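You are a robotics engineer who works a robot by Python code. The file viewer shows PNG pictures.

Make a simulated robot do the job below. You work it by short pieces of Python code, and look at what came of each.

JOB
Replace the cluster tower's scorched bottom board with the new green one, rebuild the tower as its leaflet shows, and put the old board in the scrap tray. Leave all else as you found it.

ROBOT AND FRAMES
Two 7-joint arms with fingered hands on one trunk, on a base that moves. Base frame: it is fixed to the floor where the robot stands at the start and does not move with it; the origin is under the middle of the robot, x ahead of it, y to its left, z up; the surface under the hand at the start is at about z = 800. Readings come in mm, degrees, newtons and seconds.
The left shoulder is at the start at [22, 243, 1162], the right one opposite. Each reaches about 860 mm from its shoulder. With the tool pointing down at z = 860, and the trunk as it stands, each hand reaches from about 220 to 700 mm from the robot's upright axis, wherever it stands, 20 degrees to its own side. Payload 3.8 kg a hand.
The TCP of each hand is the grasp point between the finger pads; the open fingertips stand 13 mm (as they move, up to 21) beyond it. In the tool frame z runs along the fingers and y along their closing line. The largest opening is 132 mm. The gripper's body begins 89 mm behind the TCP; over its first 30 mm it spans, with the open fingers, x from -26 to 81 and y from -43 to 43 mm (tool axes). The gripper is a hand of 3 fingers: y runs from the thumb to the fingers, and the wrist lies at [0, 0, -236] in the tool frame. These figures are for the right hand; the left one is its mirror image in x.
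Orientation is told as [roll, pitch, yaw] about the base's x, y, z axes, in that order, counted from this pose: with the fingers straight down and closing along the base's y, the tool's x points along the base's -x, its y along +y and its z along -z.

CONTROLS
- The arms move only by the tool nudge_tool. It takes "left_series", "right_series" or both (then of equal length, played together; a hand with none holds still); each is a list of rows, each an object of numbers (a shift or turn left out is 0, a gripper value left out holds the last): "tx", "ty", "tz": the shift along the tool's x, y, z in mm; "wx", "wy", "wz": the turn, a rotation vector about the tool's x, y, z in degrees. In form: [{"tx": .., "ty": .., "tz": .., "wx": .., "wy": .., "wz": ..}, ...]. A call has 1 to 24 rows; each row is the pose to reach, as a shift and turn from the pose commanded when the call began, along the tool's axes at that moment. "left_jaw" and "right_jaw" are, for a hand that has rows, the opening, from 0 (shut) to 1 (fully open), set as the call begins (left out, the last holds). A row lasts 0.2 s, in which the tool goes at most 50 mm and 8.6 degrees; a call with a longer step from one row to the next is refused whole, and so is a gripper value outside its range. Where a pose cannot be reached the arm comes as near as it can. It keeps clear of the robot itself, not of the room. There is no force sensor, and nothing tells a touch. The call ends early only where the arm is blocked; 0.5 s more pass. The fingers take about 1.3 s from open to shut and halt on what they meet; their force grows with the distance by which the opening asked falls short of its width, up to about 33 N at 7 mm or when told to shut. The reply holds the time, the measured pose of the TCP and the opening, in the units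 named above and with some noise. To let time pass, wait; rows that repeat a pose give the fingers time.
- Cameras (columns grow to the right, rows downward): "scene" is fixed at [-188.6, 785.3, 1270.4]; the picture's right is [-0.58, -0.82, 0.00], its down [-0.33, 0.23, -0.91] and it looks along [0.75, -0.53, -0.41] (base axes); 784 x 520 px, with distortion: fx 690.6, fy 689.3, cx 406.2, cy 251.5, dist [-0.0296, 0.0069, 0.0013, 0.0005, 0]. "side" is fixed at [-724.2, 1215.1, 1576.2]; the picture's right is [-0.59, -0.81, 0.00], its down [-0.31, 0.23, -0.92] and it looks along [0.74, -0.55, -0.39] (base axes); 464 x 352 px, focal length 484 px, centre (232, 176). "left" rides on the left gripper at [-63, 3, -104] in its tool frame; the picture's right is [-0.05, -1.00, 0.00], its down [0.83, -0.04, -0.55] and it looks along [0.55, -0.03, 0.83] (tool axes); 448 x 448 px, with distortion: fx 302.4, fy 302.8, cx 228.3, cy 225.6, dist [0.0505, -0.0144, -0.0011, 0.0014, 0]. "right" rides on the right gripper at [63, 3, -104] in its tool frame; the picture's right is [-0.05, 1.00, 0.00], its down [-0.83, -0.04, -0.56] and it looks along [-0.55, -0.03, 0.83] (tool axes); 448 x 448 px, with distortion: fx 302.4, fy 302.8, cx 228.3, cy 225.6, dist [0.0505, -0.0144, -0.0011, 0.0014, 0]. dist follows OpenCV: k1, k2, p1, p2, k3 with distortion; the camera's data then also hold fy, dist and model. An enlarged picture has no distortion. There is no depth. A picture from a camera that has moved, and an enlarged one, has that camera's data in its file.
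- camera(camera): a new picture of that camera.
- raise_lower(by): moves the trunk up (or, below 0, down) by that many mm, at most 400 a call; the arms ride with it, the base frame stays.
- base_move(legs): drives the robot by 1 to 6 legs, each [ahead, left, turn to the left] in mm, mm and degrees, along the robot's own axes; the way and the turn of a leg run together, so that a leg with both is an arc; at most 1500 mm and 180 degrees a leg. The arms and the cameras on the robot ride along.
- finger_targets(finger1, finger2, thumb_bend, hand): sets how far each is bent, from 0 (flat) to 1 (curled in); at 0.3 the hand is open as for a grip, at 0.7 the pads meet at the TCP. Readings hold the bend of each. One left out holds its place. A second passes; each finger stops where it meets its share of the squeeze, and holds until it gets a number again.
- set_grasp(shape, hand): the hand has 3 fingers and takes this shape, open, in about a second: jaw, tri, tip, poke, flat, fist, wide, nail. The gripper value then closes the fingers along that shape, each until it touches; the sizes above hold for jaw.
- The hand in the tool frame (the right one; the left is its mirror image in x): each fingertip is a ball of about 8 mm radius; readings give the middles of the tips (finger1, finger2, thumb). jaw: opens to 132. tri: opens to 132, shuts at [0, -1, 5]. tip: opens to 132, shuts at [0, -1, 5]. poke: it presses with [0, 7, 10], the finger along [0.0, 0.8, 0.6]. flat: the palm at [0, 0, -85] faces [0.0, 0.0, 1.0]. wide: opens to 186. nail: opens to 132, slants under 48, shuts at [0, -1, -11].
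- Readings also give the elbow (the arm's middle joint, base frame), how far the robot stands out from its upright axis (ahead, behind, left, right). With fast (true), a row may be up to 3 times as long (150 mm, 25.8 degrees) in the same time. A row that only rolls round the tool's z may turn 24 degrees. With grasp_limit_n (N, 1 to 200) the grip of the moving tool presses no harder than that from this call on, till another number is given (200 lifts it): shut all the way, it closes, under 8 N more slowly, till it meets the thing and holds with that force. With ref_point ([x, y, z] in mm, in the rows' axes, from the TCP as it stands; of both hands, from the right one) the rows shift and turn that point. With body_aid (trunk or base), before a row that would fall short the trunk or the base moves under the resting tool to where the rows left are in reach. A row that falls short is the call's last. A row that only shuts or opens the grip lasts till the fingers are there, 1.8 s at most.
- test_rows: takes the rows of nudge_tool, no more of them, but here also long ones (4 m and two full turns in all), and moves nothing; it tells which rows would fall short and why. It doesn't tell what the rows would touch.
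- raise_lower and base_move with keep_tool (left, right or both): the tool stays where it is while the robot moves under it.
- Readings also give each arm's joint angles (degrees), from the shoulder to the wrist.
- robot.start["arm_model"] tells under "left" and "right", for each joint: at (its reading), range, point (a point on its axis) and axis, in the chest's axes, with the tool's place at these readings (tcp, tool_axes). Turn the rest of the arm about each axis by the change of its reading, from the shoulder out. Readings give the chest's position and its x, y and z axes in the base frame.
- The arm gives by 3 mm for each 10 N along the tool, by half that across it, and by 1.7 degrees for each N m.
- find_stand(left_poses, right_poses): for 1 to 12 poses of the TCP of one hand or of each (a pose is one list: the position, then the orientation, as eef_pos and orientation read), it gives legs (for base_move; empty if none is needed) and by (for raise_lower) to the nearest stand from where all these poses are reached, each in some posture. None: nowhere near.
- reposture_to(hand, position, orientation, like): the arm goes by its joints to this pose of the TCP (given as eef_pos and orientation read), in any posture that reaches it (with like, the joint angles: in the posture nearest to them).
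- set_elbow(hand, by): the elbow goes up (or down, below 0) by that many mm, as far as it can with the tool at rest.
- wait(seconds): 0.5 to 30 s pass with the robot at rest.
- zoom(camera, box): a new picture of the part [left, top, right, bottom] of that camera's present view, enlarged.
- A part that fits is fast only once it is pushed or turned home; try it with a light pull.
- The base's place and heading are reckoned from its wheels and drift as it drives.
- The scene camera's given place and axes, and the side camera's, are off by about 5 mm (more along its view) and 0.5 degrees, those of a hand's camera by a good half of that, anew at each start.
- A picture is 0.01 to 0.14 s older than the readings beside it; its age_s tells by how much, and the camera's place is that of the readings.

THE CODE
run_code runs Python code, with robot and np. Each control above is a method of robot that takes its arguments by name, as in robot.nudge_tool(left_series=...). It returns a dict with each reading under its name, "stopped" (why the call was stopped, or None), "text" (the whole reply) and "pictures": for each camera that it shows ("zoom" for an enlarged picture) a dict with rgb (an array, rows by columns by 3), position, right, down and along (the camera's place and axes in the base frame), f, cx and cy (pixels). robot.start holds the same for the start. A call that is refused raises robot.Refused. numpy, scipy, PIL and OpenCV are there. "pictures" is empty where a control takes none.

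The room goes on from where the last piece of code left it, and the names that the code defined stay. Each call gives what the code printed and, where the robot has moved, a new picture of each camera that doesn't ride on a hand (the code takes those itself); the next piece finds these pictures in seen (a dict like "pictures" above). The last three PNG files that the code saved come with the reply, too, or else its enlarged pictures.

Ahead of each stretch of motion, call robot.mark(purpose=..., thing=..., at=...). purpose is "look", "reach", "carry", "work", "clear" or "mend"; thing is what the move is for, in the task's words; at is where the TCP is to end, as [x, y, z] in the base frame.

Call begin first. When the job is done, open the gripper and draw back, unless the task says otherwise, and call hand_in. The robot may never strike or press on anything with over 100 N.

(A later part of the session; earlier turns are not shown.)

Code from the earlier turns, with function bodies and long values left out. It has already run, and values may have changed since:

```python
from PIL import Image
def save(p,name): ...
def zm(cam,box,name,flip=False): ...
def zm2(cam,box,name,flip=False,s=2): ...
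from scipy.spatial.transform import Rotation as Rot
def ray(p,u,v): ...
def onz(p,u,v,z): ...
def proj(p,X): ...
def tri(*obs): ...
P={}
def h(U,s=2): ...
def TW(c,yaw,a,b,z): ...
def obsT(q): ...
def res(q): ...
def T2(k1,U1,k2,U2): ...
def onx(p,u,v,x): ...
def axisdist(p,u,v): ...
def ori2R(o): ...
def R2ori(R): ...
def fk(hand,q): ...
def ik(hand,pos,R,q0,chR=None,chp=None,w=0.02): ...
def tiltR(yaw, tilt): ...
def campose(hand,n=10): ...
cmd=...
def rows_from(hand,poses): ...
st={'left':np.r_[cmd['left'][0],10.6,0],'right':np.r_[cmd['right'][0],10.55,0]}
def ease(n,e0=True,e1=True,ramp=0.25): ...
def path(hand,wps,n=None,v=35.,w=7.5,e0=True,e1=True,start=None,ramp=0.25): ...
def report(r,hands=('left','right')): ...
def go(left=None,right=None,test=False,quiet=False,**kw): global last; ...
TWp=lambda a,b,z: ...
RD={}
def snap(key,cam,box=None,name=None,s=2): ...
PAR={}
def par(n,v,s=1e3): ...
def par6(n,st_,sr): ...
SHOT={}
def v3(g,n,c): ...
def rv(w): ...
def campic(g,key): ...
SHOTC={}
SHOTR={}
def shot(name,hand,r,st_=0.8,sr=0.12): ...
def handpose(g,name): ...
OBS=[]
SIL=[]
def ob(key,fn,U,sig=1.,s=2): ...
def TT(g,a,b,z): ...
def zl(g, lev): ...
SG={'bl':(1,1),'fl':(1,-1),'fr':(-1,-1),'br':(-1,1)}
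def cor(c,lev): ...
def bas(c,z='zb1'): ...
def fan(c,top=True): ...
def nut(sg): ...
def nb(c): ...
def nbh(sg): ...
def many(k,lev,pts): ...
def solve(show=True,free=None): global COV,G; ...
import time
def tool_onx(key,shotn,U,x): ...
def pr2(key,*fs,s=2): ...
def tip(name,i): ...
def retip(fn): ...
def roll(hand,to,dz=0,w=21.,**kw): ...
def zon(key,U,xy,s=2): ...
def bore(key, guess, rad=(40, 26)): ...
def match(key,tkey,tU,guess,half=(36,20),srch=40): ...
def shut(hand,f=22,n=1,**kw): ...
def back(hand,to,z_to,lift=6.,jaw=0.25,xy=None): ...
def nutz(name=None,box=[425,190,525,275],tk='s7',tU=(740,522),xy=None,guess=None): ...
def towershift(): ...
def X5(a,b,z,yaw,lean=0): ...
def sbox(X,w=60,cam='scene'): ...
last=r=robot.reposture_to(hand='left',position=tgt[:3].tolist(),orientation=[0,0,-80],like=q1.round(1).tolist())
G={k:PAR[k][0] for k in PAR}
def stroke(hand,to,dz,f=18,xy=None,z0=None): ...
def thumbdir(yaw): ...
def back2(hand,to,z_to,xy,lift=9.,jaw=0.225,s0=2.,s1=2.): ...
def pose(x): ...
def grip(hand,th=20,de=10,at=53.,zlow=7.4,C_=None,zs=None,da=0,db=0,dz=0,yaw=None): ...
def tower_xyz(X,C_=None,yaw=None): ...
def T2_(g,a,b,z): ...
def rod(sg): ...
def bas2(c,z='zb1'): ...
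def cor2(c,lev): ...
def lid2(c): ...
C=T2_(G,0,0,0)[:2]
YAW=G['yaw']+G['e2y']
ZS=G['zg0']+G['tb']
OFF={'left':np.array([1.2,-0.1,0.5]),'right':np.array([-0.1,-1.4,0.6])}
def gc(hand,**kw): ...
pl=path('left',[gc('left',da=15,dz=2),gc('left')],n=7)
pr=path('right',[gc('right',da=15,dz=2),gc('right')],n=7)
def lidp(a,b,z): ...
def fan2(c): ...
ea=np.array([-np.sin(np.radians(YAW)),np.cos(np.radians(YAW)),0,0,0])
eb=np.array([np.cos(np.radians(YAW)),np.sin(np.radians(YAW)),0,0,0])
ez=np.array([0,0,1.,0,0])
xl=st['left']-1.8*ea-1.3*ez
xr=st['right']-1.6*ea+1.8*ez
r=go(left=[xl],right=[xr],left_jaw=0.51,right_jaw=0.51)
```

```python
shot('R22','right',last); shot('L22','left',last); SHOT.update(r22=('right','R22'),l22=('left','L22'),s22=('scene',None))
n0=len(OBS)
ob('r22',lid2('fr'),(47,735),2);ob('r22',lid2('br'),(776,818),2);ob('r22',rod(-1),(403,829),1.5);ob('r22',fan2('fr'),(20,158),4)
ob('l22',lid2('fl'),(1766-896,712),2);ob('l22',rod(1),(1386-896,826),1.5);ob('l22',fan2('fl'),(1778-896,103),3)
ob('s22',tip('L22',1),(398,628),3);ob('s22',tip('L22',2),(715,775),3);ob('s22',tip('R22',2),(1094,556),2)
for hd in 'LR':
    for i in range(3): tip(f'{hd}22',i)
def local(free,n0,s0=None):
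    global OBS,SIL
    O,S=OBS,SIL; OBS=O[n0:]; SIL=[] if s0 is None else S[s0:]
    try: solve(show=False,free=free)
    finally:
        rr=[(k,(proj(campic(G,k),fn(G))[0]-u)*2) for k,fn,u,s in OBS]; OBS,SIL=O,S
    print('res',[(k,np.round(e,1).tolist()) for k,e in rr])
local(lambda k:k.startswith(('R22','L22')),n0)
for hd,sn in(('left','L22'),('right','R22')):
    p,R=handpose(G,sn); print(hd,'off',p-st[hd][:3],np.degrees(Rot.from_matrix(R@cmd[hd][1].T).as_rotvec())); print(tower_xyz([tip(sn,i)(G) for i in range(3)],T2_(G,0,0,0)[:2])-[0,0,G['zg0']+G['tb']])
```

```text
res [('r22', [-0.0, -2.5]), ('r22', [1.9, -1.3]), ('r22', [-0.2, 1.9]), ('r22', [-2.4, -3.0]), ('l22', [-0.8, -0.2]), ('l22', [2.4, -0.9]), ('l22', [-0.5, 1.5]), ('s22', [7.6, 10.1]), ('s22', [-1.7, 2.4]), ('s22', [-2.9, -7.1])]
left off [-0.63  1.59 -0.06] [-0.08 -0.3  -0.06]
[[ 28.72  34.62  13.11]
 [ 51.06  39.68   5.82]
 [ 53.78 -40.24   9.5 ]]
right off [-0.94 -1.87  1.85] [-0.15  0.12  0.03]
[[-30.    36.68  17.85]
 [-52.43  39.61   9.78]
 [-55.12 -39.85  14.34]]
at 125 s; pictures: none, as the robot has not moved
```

```python
for k in ['r2','r3','r4','r20','r21','r22','l3','l4','l20','l21','l22']:
    hd='right' if k[0]=='r' else 'left'; rr=RD[k]['r']; p=np.array(rr[hd+'_eef_pos']); R=ori2R(rr[hd+'_orientation']); q=P[k]
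    print(k,R.T@(q['position']-p),(R.T@q['along']*1000).round(1),(R.T@q['right']*1000).round(1))
```

```text
r2 [  64.25    4.46 -104.42] [-555.3  -28.2  831.1] [-51.7 998.6  -0.6]
r3 [  64.07    2.79 -104.79] [-555.   -30.7  831.3] [-52.8 998.6   1.7]
r4 [  61.97    4.03 -103.89] [-554.6  -31.1  831.6] [-53.  998.6   2.1]
r20 [  63.2     4.23 -104.01] [-554.9  -29.6  831.4] [-51.4 998.7   1.3]
r21 [  62.76    4.54 -105.56] [-553.7  -28.6  832.2] [-52.5 998.7  -0.6]
r22 [  62.8     5.44 -102.67] [-555.3  -29.9  831.1] [-51.5 998.7   1.6]
l3 [ -63.9     2.45 -104.22] [553.  -30.1 832.7] [ -53.2 -998.6   -0.7]
l4 [ -64.22    2.67 -103.32] [556.  -29.5 830.7] [ -49.9 -998.7   -1.9]
l20 [ -62.8     2.36 -104.26] [553.7 -30.7 832.2] [ -53.9 -998.6   -1.1]
l21 [ -63.29    2.29 -103.02] [553.7 -29.2 832.3] [ -51.9 -998.7   -0.6]
l22 [ -63.62    4.21 -104.17] [553.  -28.9 832.7] [ -51.6 -998.6   -0.5]
at 125 s; pictures: none, as the robot has not moved
```

```python
def mount(hand):
    s=1 if hand=='right' else -1
    al=np.array([-0.5547*s,-0.0297,0.8315]); al/=np.linalg.norm(al); ri=np.array([-0.0522,0.9986*s,0.0008*s]); ri-=al*(al@ri); ri/=np.linalg.norm(ri)
    return np.array([63.3*s,3.4,-104.]),np.array([ri,np.cross(al,ri),al]).T
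MT={hd:mount(hd) for hd in('left','right')}
def campic(g,key):
    p=P[key]; cam,sh=SHOT[key]
    if sh is None:
        Rc=np.array([p['right'],p['down'],p['along']]).T; o=np.array(p['position'],float)
    else:
        hp,hR=handpose(g,sh); o=hp+hR@MT[cam][0]; Rc=hR@MT[cam][1]
    o=o+Rc@v3(g,cam,'t'); Rc=Rc@rv(v3(g,cam,'r'))
    q={k:p[k] for k in p if k!='rgb'}; q.update(position=o,right=Rc[:,0],down=Rc[:,1],along=Rc[:,2]); return q
def pic2hand(key,hand):
    p=P[key]; Rc=np.array([p['right'],p['down'],p['along']]).T; Rh=Rot.from_matrix(Rc@MT[hand][1].T).as_matrix()
    return np.array(p['position'])-Rh@MT[hand][0],Rh
def fuse(name,key,st_=0.6,sr=0.08):
    hd,R,tp=SHOTR[name]; p2,R2=pic2hand(key,hd)
    SHOTC[name]=(SHOTC[name]+p2)/2; R=Rot.from_matrix(np.array([R,R2])).mean().as_matrix(); SHOTR[name]=(hd,R,tp)
    for i in range(3): PAR[f'{name}_t{i}']=[0.,0.,st_]; PAR[f'{name}_r{i}']=[0.,0.,sr]
def tip(name,i):
    par(f'{name}tip{i}1',0.,0.6); par(f'{name}tip{i}2',0.,0.3)
    def f(g):
        hd,_,tp=SHOTR[name]; p,R=handpose(g,name); sx=(1 if hd=='right' else -1)*[12,-12,0][i]
        return p+R@np.array([sx,tp[i][1]+g[f'{name}tip{i}1'],[4.9,4.9,4.0][i]+g[f'{name}tip{i}2']])
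    return f
for k in [k for k in PAR if 'tip' in k]: del PAR[k]
OBS[:]=[(k,retip(f),u,s) for k,f,u,s in OBS]; SIL[:]=[(k,retip(f),u,s) for k,f,u,s in SIL]
fuse('R0','r_nb',4,0.35); fuse('R1','r1_base',1.5,0.15)
for n,k in dict(R2='r2',L2='l2',R3='r3',R4='r4',L3='l3',L4='l4',R20='r20',L20='l20',R21='r21',L21='l21',R22='r22',L22='l22').items():
    fuse(n,k)
    for i in range(3): tip(n,i)
t0=time.time(); solve(); print(time.time()-t0)
for hd,sn in(('left','L21'),('right','R21'),('left','L22'),('right','R22')):
    p,R=handpose(G,sn); print(sn,'off',p-RD[sn.lower()]['st'][hd][:3]); print(tower_xyz([tip(sn,i)(G) for i in range(3)],T2_(G,0,0,0)[:2])-[0,0,G['zg0']+G['tb']])
```

```text
rms 0.53 sil [ 0.6  0.6 -0.3 -0.5 -0.4 -0.5  0.3  0.6  1.6  0.8 -0.1 -0.3  0.1 -0.2  0.1 -0.5 -1.4  0.4 -0.2  0.5  0.6 -0.5 -0.6  0.   0.5 -0.9  0.  -1.1 -1.4
  0.3  0.   0.1  0.2 -0.3 -0.1  0.3 -0.4  0.3  0.3 -0.1 -0.3 -0.1 -0.2 -0.6  0.3  1.1  1.9 -0.1  0.2 -0.1  0.4  1.  -0.5 -0.7 -1.4  1.1 -0.4  0.5
  0.5 -0.  -0.8 -0.4 -0.6  0.   0.2 -0.1 -0.6  0.1 -0.8  0.5  1.2  0.2 -0.   0.3 -0.2  0.6 -0.4 -0.4 -1.4  0.6 -0.7  0.3  0.5  0.1 -0.3  0.5 -0.2
  0.2]
 out 47 s_nb [589.5 656.5] [-2.45  0.46]
{'cx': (450.11, 0.25), 'cy': (280.71, 0.21), 'yaw': (10.99, 0.09), 'L': (119.95, 0.21), 'W': (57.48, 0.12), 'BL': (158.99, 0.41), 'BW': (108.92, 0.34), 'zb1': (813.41, 0.38), 'zb0': (802.57, 0.42), 'zg0': (820.09, 0.32), 'tb': (1.69, 0.11), 'pitch': (21.96, 0.05), 'tl': (3.68, 0.13), 'hs': (104.26, 0.22), 'znut': (926.91, 0.25), 'F': (39.94, 0.15), 'zf': (923.74, 0.27), 'nx': (704.34, 0.71), 'ny': (23.36, 0.71), 'nyaw': (10.93, 0.13), 'nz': (812.85, 0.56), 'rf': (7.55, 0.09), 'rt': (8.72, 0.12), 'e2a': (0.05, 0.19), 'e2b': (-0.34, 0.18), 'e2y': (-0.27, 0.11), 'zr': (925.3, 0.27), 'lida': (-0.67, 0.12),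 'lidb': (-0.15, 0.12), 'lidy': (0.37, 0.11)}
scene [ -3.35   1.46 -12.18] [ 0.41 -0.31 -0.29]
right [-0.12 -2.24  5.15] [-0.06  0.03  0.29]
left [ 0.04 -0.27  3.26] [-0.06  0.27 -0.15]
R0 [2.15 4.62 0.1 ] [ 0.05 -0.11  0.22]
R1 [ 0.73 -0.52 -0.38] [-0.02 -0.03  0.07]
R2 [ 0.18  0.14 -0.58] [ 0.01  0.02 -0.04]
L2 [ 0.08 -0.02  0.15] [ 0.   -0.01  0.  ]
R3 [-0.56  0.27  0.42] [ 0.    0.   -0.01]
R4 [-0.05 -0.5   0.25] [-0.   -0.01  0.  ]
L3 [ 0.17 -0.26  1.16] [-0.02  0.02  0.02]
L4 [ 0.04  0.34 -0.18] [ 0.01 -0.    0.  ]
R20 [ 0.43 -0.48 -0.51] [ 0.01  0.01 -0.  ]
L20 [0.58 0.39 0.1 ] [-0.    0.01  0.01]
R21 [-0.56 -0.19 -0.02] [ 0.01 -0.    0.01]
L21 [ 0.52  0.11 -0.45] [-0. -0. -0.]
R22 [-0.4   0.53 -0.55] [-0.02  0.01  0.  ]
L22 [-0.53 -0.42  0.15] [ 0.01 -0.02  0.01]
47.596946477890015
L21 off [1.08 1.1  0.35]
[[ 29.3   41.87  15.02]
 [ 51.41  46.32   6.79]
 [ 56.67 -46.52  11.57]]
R21 off [ 0.45 -0.49  0.38]
[[-26.24  43.05  14.63]
 [-48.48  46.86   6.45]
 [-53.79 -45.87  11.79]]
L22 off [0.97 1.23 0.64]
[[ 28.6   36.17  14.08]
 [ 50.66  41.     5.89]
 [ 53.69 -39.03  10.41]]
R22 off [ 0.61 -1.6   0.12]
[[-29.79  38.28  16.19]
 [-52.2   41.21   8.04]
 [-55.19 -38.63  13.2 ]]
at 125 s; pictures: none, as the robot has not moved
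```

```python
C=T2_(G,0,0,0)[:2]; YAW=G['yaw']+G['e2y']; ZS=G['zg0']+G['tb']
xl=st['left']+1.3*ez; xr=st['right']+0.7*ea-0.4*ez
go(left=[xl],right=[xr],quiet=True)
r=go(left=[xl]*4,right=[xr]*4,left_jaw=0.0,right_jaw=0.0,grasp_limit_n=7.9)
def both(tag,name='z2.png'):
    snap('r'+tag,'right',None); snap('l'+tag,'left',None)
    Image.fromarray(np.hstack([P['r'+tag]['rgb'],P['l'+tag]['rgb']])).resize((1792,896),Image.BICUBIC).save(name)
    for hd,c in(('right','R'),('left','L')):
        shot(c+tag,hd,last); SHOT[c.lower()+tag]=(hd,c+tag); fuse(c+tag,c.lower()+tag)
        for i in range(3): tip(c+tag,i)
    global G; G={k:PAR[k][0] for k in PAR}
def scene(tag,box,name='z1.png'):
    snap('s'+tag,'scene',box,name); SHOT['s'+tag]=('scene',None)
both('23'); scene('23',[360,225,540,371])
```

```text
left cmd [440.1 326.8 836.8 -89.3 -20. ] err [0.3 0.8 0.8] [ 0.  -0.2  0. ] w 54.8 q [79, 54, -77, 110, -93, 61, -119] tips [[-12.0, 37.3, 4.8], [12.0, 34.0, 5.0], [0.0, -36.3, 3.7]]
right cmd [459.1 234.4 838.1 -69.3  20. ] err [-0.2 -1.3  0.4] [-0.2  0.1  0. ] w 54.5 q [78, 48, -74, 107, 85, -65, 62] tips [[12.5, 37.3, 4.7], [-12.7, 33.3, 5.1], [-0.2, -37.2, 3.9]]
t 126.9 stopped None
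at 127 s; pictures: scene, side, z2.png, z1.png
```

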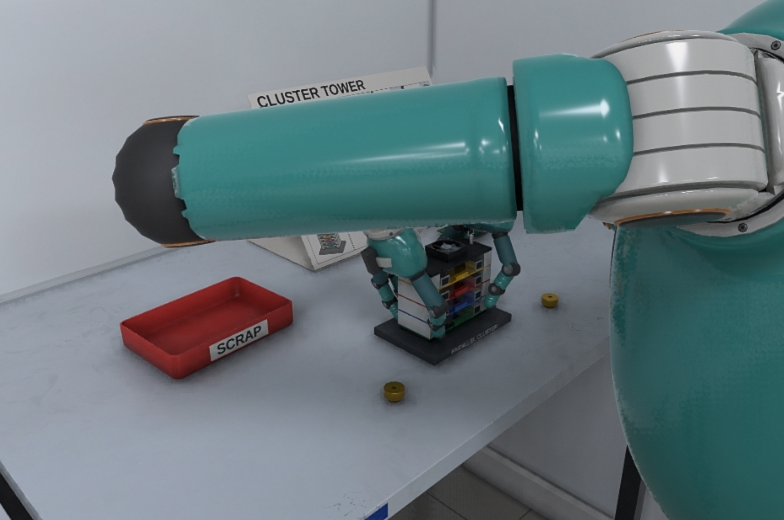

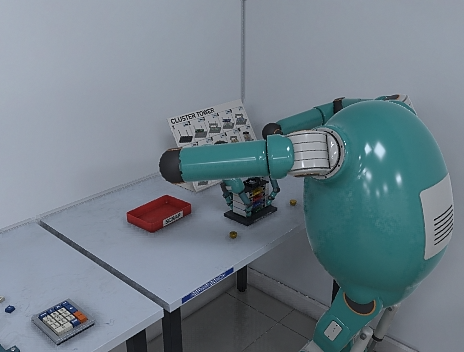

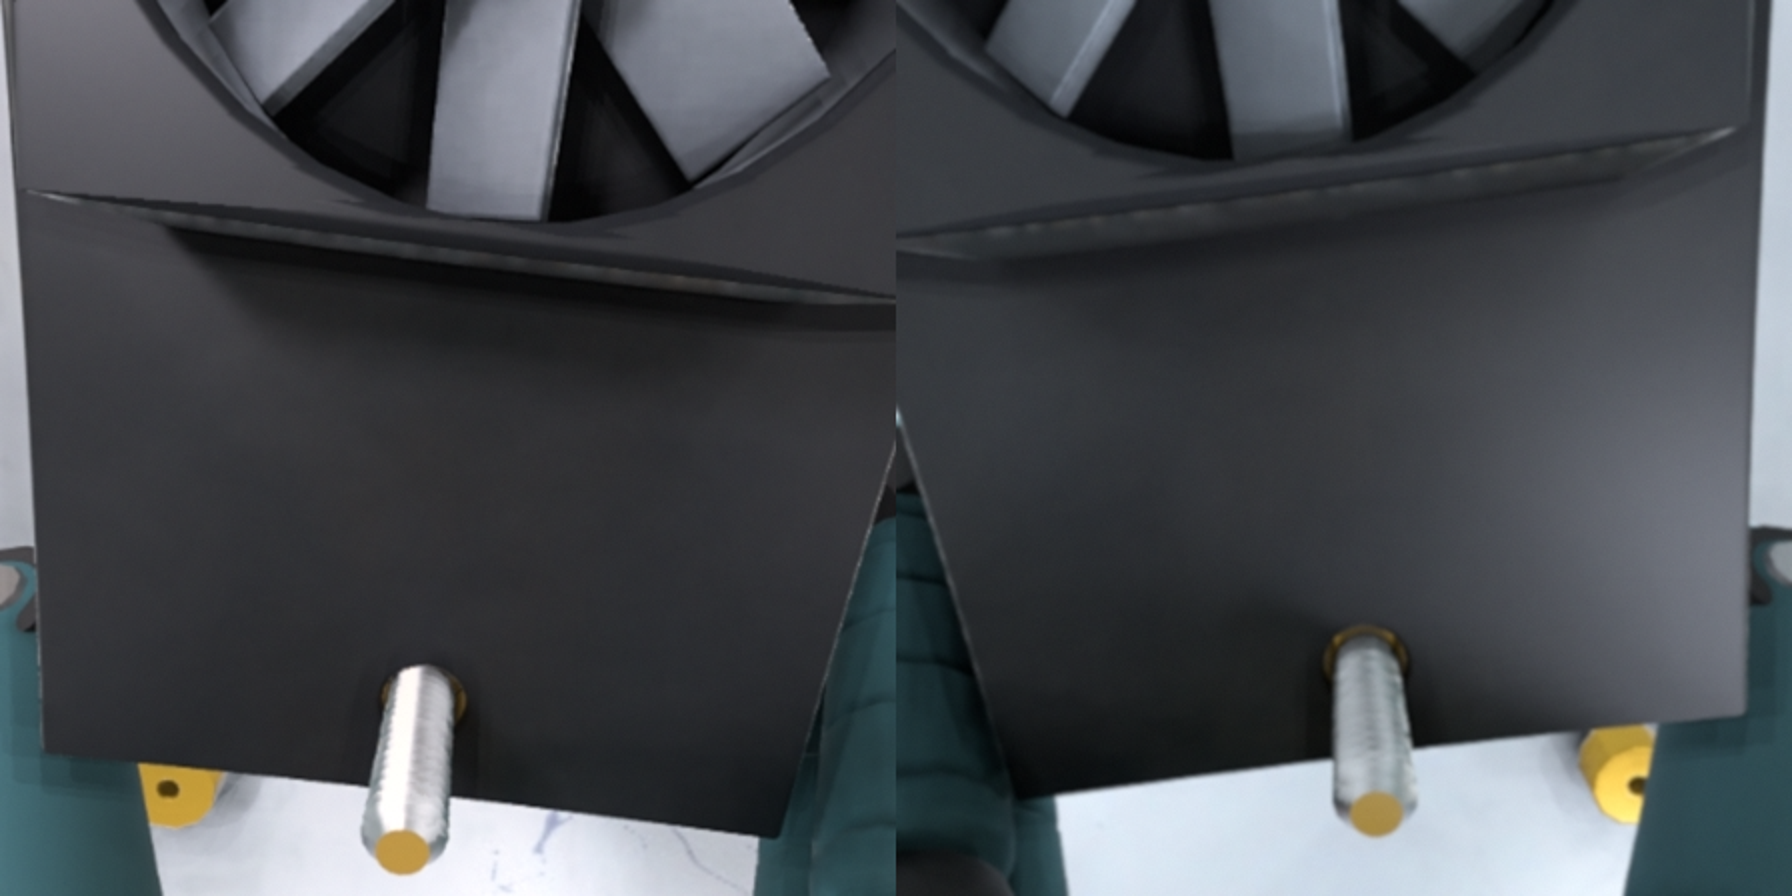

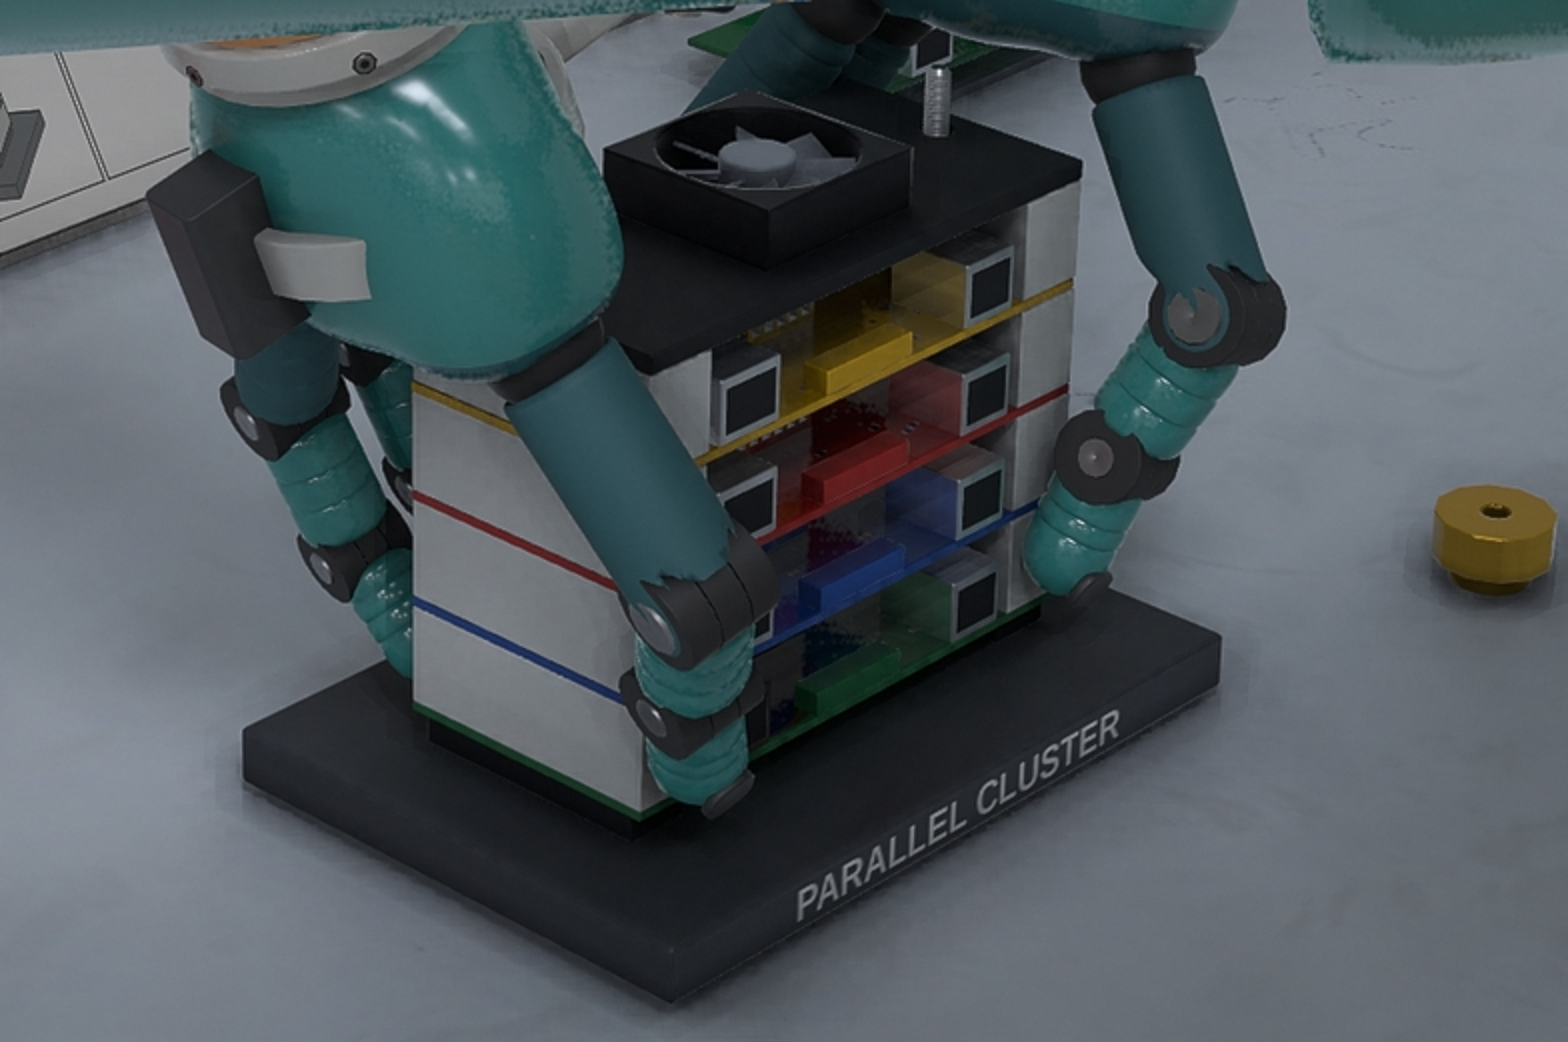

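```python
for n,U in dict(fanBL=(606,152),fanFR=(913,150),fanBot=(770,268),lidFL=(660,362),lidFR=(1081,165),sp4FL=(712,356),yelPortL=(752,400),yelPortR=(990,285),yelBL=(416,392),redBL=(416,497),bluBL=(416,603),bluPortR=(980,497),sp1BL=(416,703),grnPort=(975,597),rodR=(937,75)).items():
    Um,s_=match('s23','s22',U,U,half=(16,16),srch=10); print(n,(Um-U).tolist(),s_)
scene('24',[425,255,475,300]); snap('side24','side',[215,165,295,230],'z2.png',s=3);
```

```text
fanBL [-1, -3] 0.95
fanFR [-1, -3] 0.87
fanBot [-3, -3] 0.94
lidFL [-3, -3] 0.98
lidFR [0, -2] 0.99
sp4FL [-2, -3] 0.99
yelPortL [-1, -2] 0.99
yelPortR [0, -2] 0.99
yelBL [0, -2] 0.92
redBL [1, -2] 0.83
bluBL [0, -1] 0.94
bluPortR [0, -1] 0.99
sp1BL [0, -1] 1.0
grnPort [0, 0] 0.99
rodR [0, 0] 1.0
at 127 s; pictures: z1.png, z2.png
```

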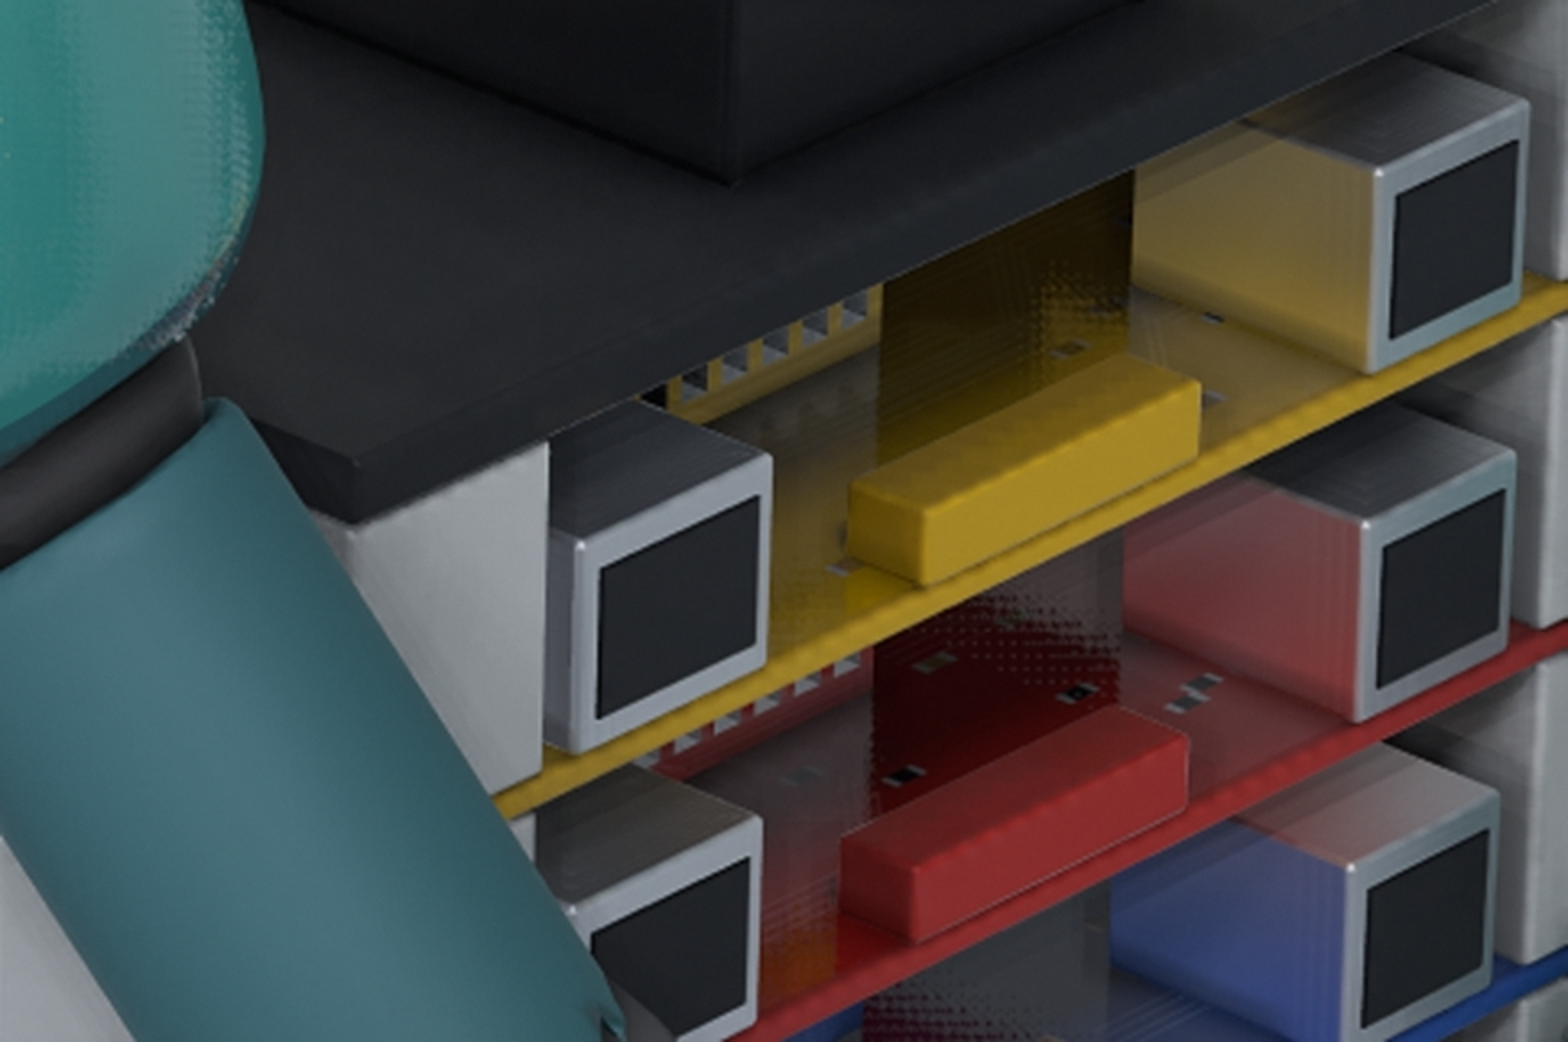

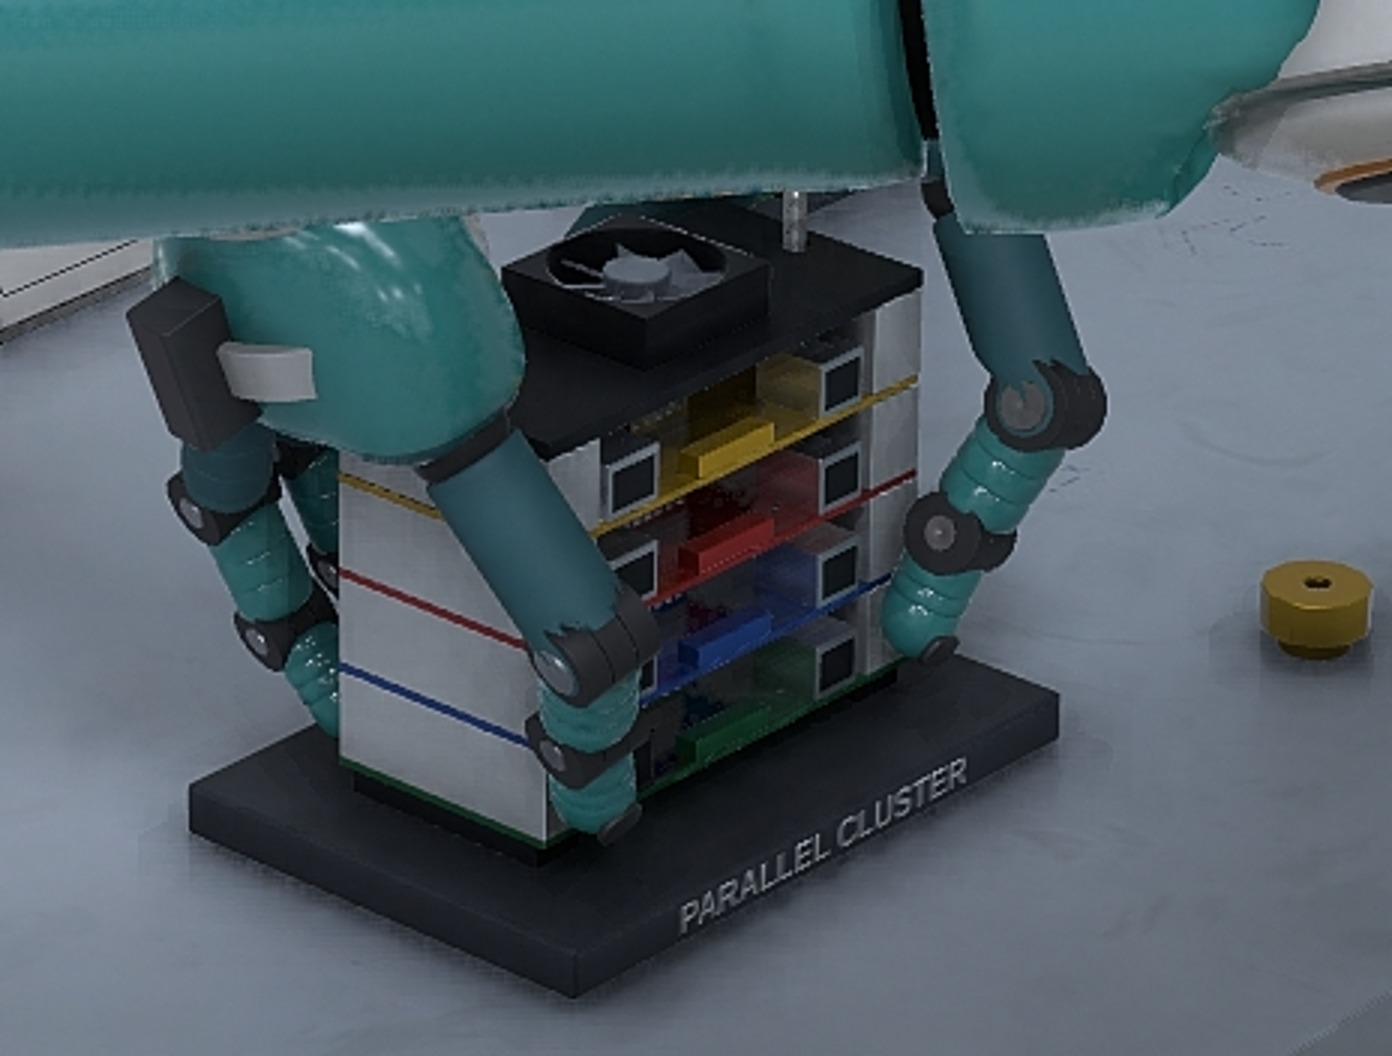

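```python
GL,GR=st['left'].copy(),st['right'].copy()
PARK=135.
robot.mark(purpose='carry',thing='stack of boards and spacers',at=(GL+PARK*eb-22*ez)[:3].tolist())
def move2(wps,n=None,v=12,**kw):
    # the same shift for both hands: waypoints (da,db,dz) from where they stand
    Y=path('left',[st['left']+a*ea+b*eb+z*ez for a,b,z in wps],n=n,v=v,ramp=kw.pop('ramp',0.3))
    return go(left=Y,right=Y-st['left']+st['right'],**kw)
r=move2([(0,0,20)],v=6)
both('25'); scene('25',[360,225,540,371])
```

```text
left cmd [440.1 326.8 856.8 -89.3 -20. ] err [1.  0.7 1.1] [ 0.  -0.1  0.1] w 54.8 q [81, 55, -76, 111, -91, 63, -119] tips [[-12.0, 37.3, 4.8], [12.0, 34.0, 5.0], [0.0, -36.3, 3.7]]
right cmd [459.1 234.4 858.1 -69.3  20. ] err [ 0.6 -1.3 -0.6] [-0.2  0.1 -0.1] w 54.7 q [79, 50, -72, 108, 87, -66, 63] tips [[12.5, 37.3, 4.7], [-12.7, 33.3, 5.1], [-0.2, -37.2, 3.9]]
t 128.2 stopped None
at 128 s; pictures: scene, side, z2.png, z1.png
```

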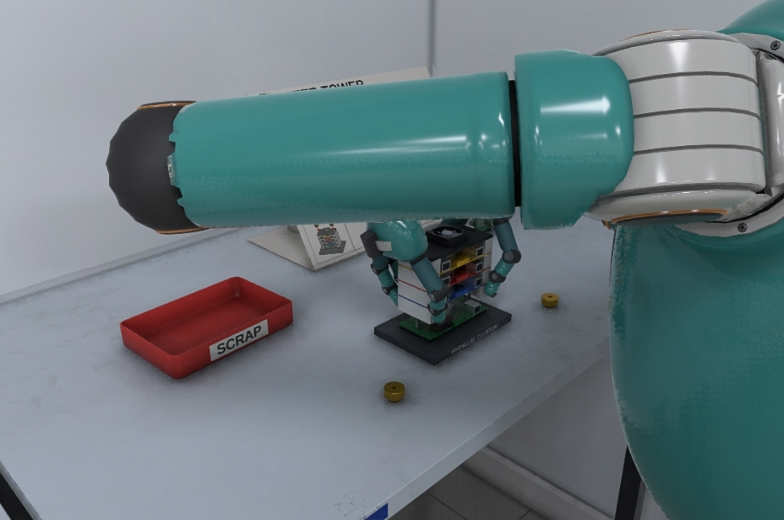

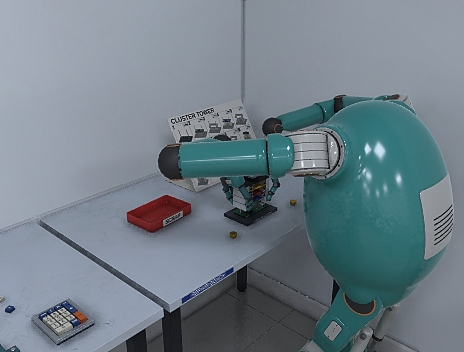

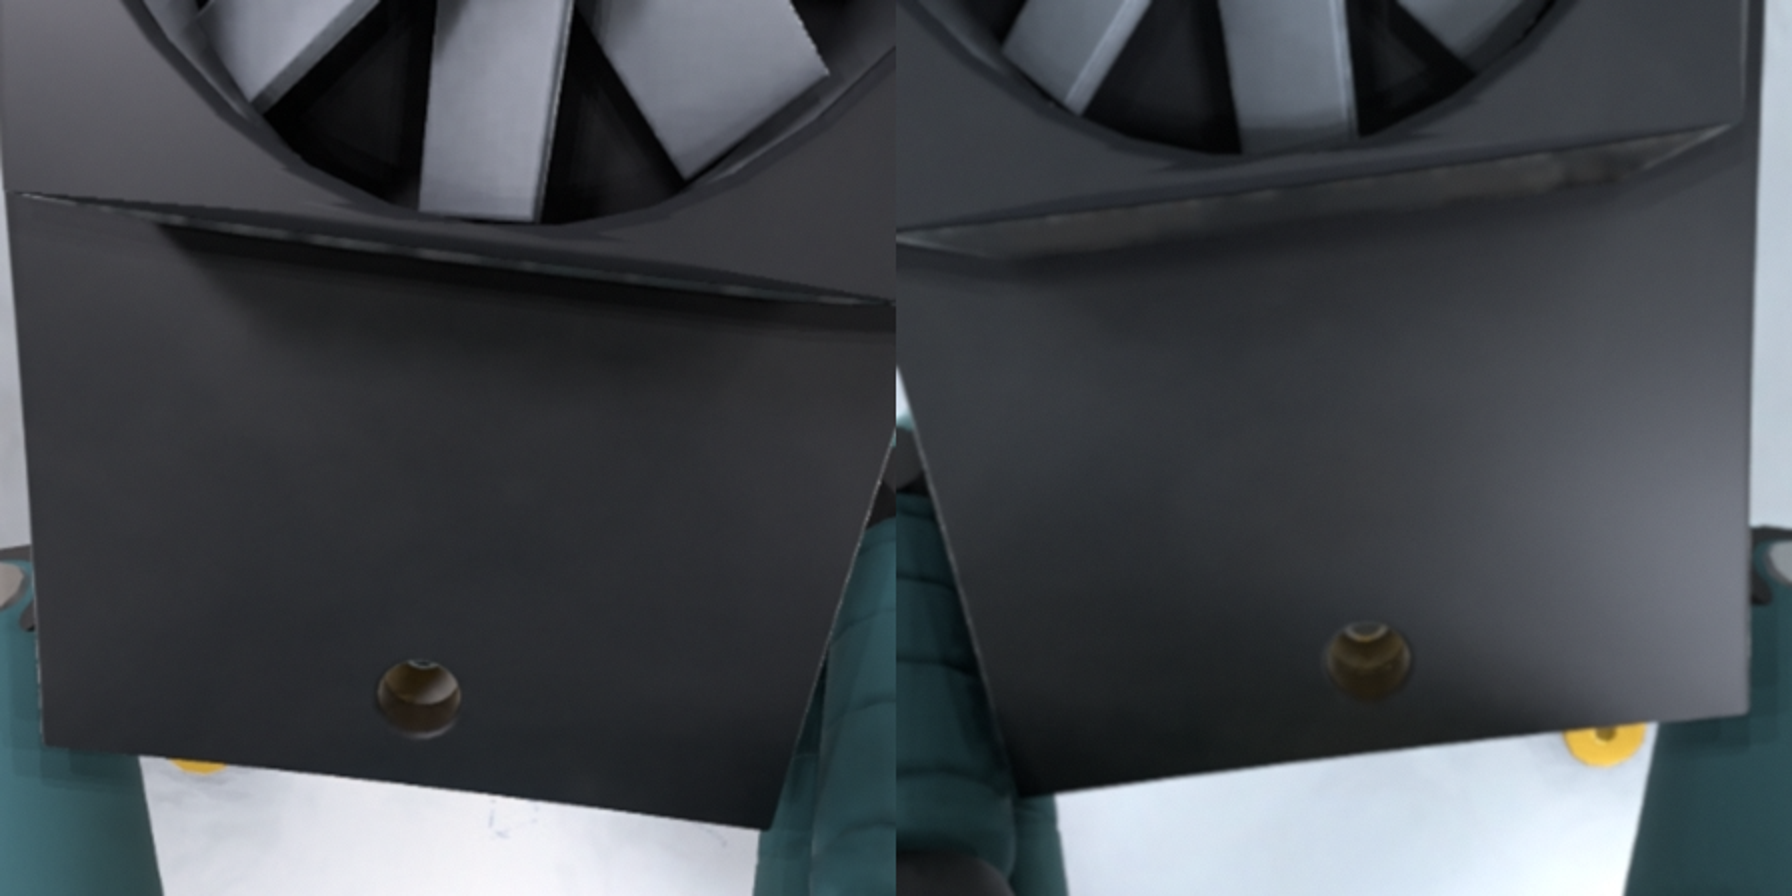

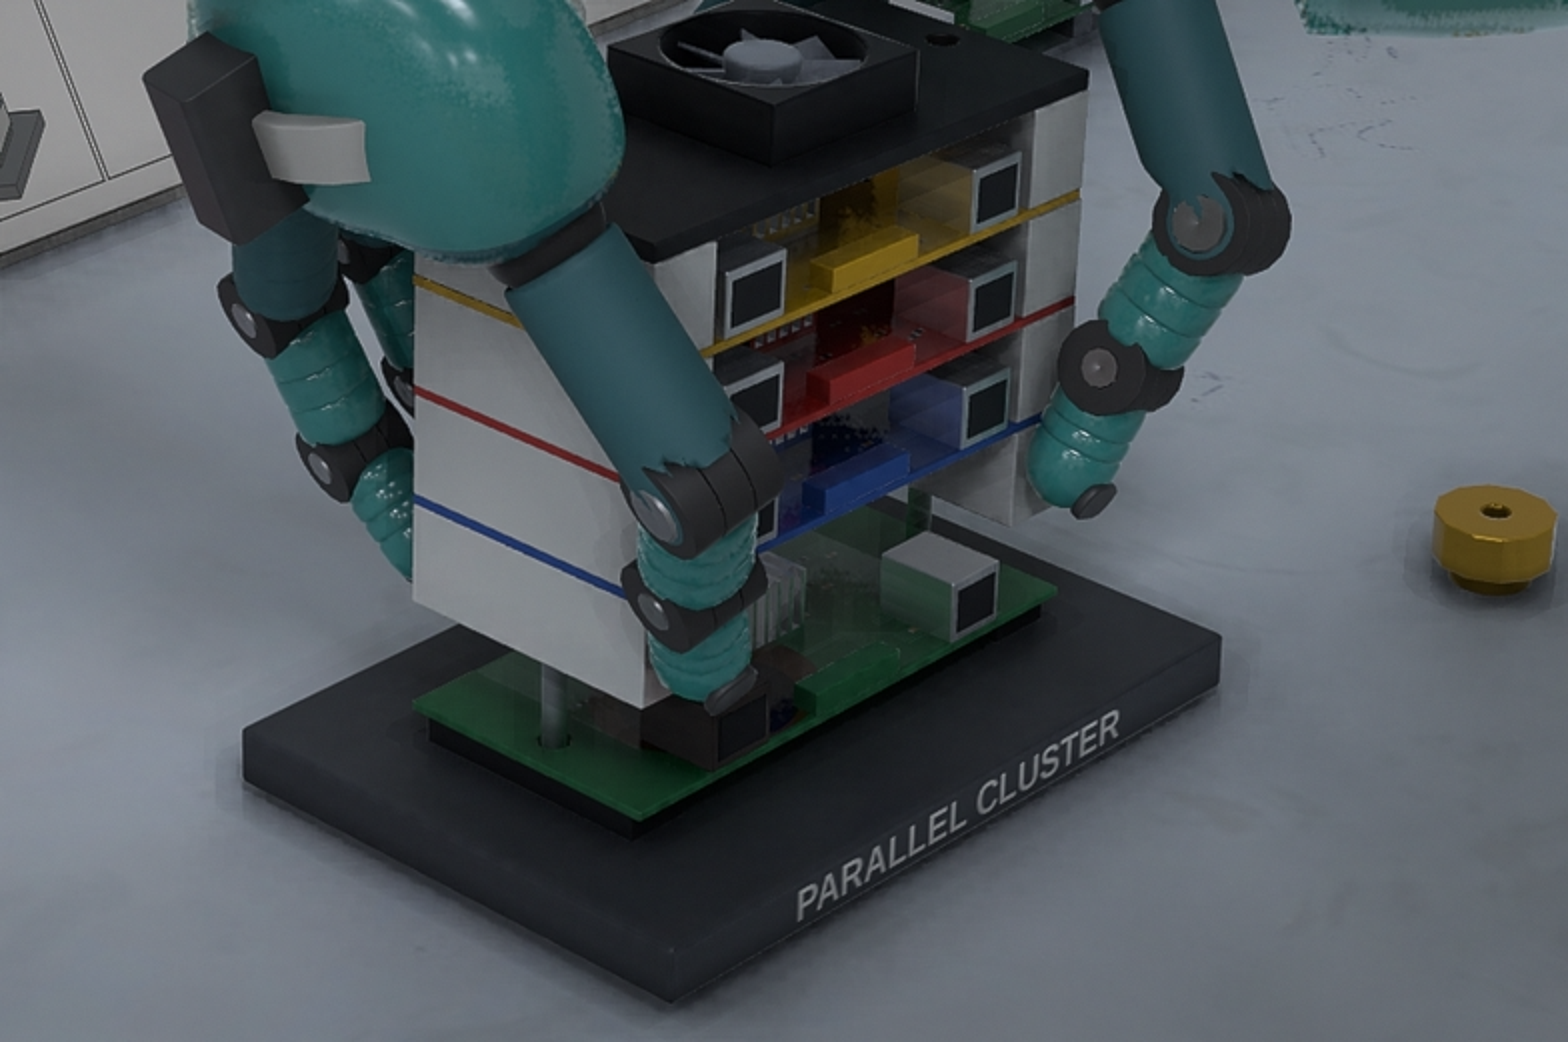

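```python
r=move2([(0,0,92)],v=12); print(r['left_elbow'])
both('26'); scene('26',[360,175,540,321]); snap('side26','side',[215,145,295,215],'z3.png',s=3);
```

```text
left cmd [440.1 326.8 948.8 -89.3 -20. ] err [1.7 0.7 0.1] [ 0.  -0.2  0. ] w 54.7 q [89, 59, -70, 114, -81, 70, -117] tips [[-12.0, 37.3, 4.8], [12.0, 34.0, 5.0], [0.0, -36.3, 3.7]]
right cmd [459.1 234.4 950.1 -69.3  20. ] err [-0.2 -0.3 -0.6] [-0.2  0.1 -0.2] w 54.5 q [88, 53, -67, 112, 97, -73, 66] tips [[12.5, 37.3, 4.7], [-12.7, 33.3, 5.1], [-0.2, -37.2, 3.9]]
t 130.3 stopped None
[283.6, 663.5, 1182.3]
at 130 s; pictures: scene, side, z2.png, z1.png, z3.png
```

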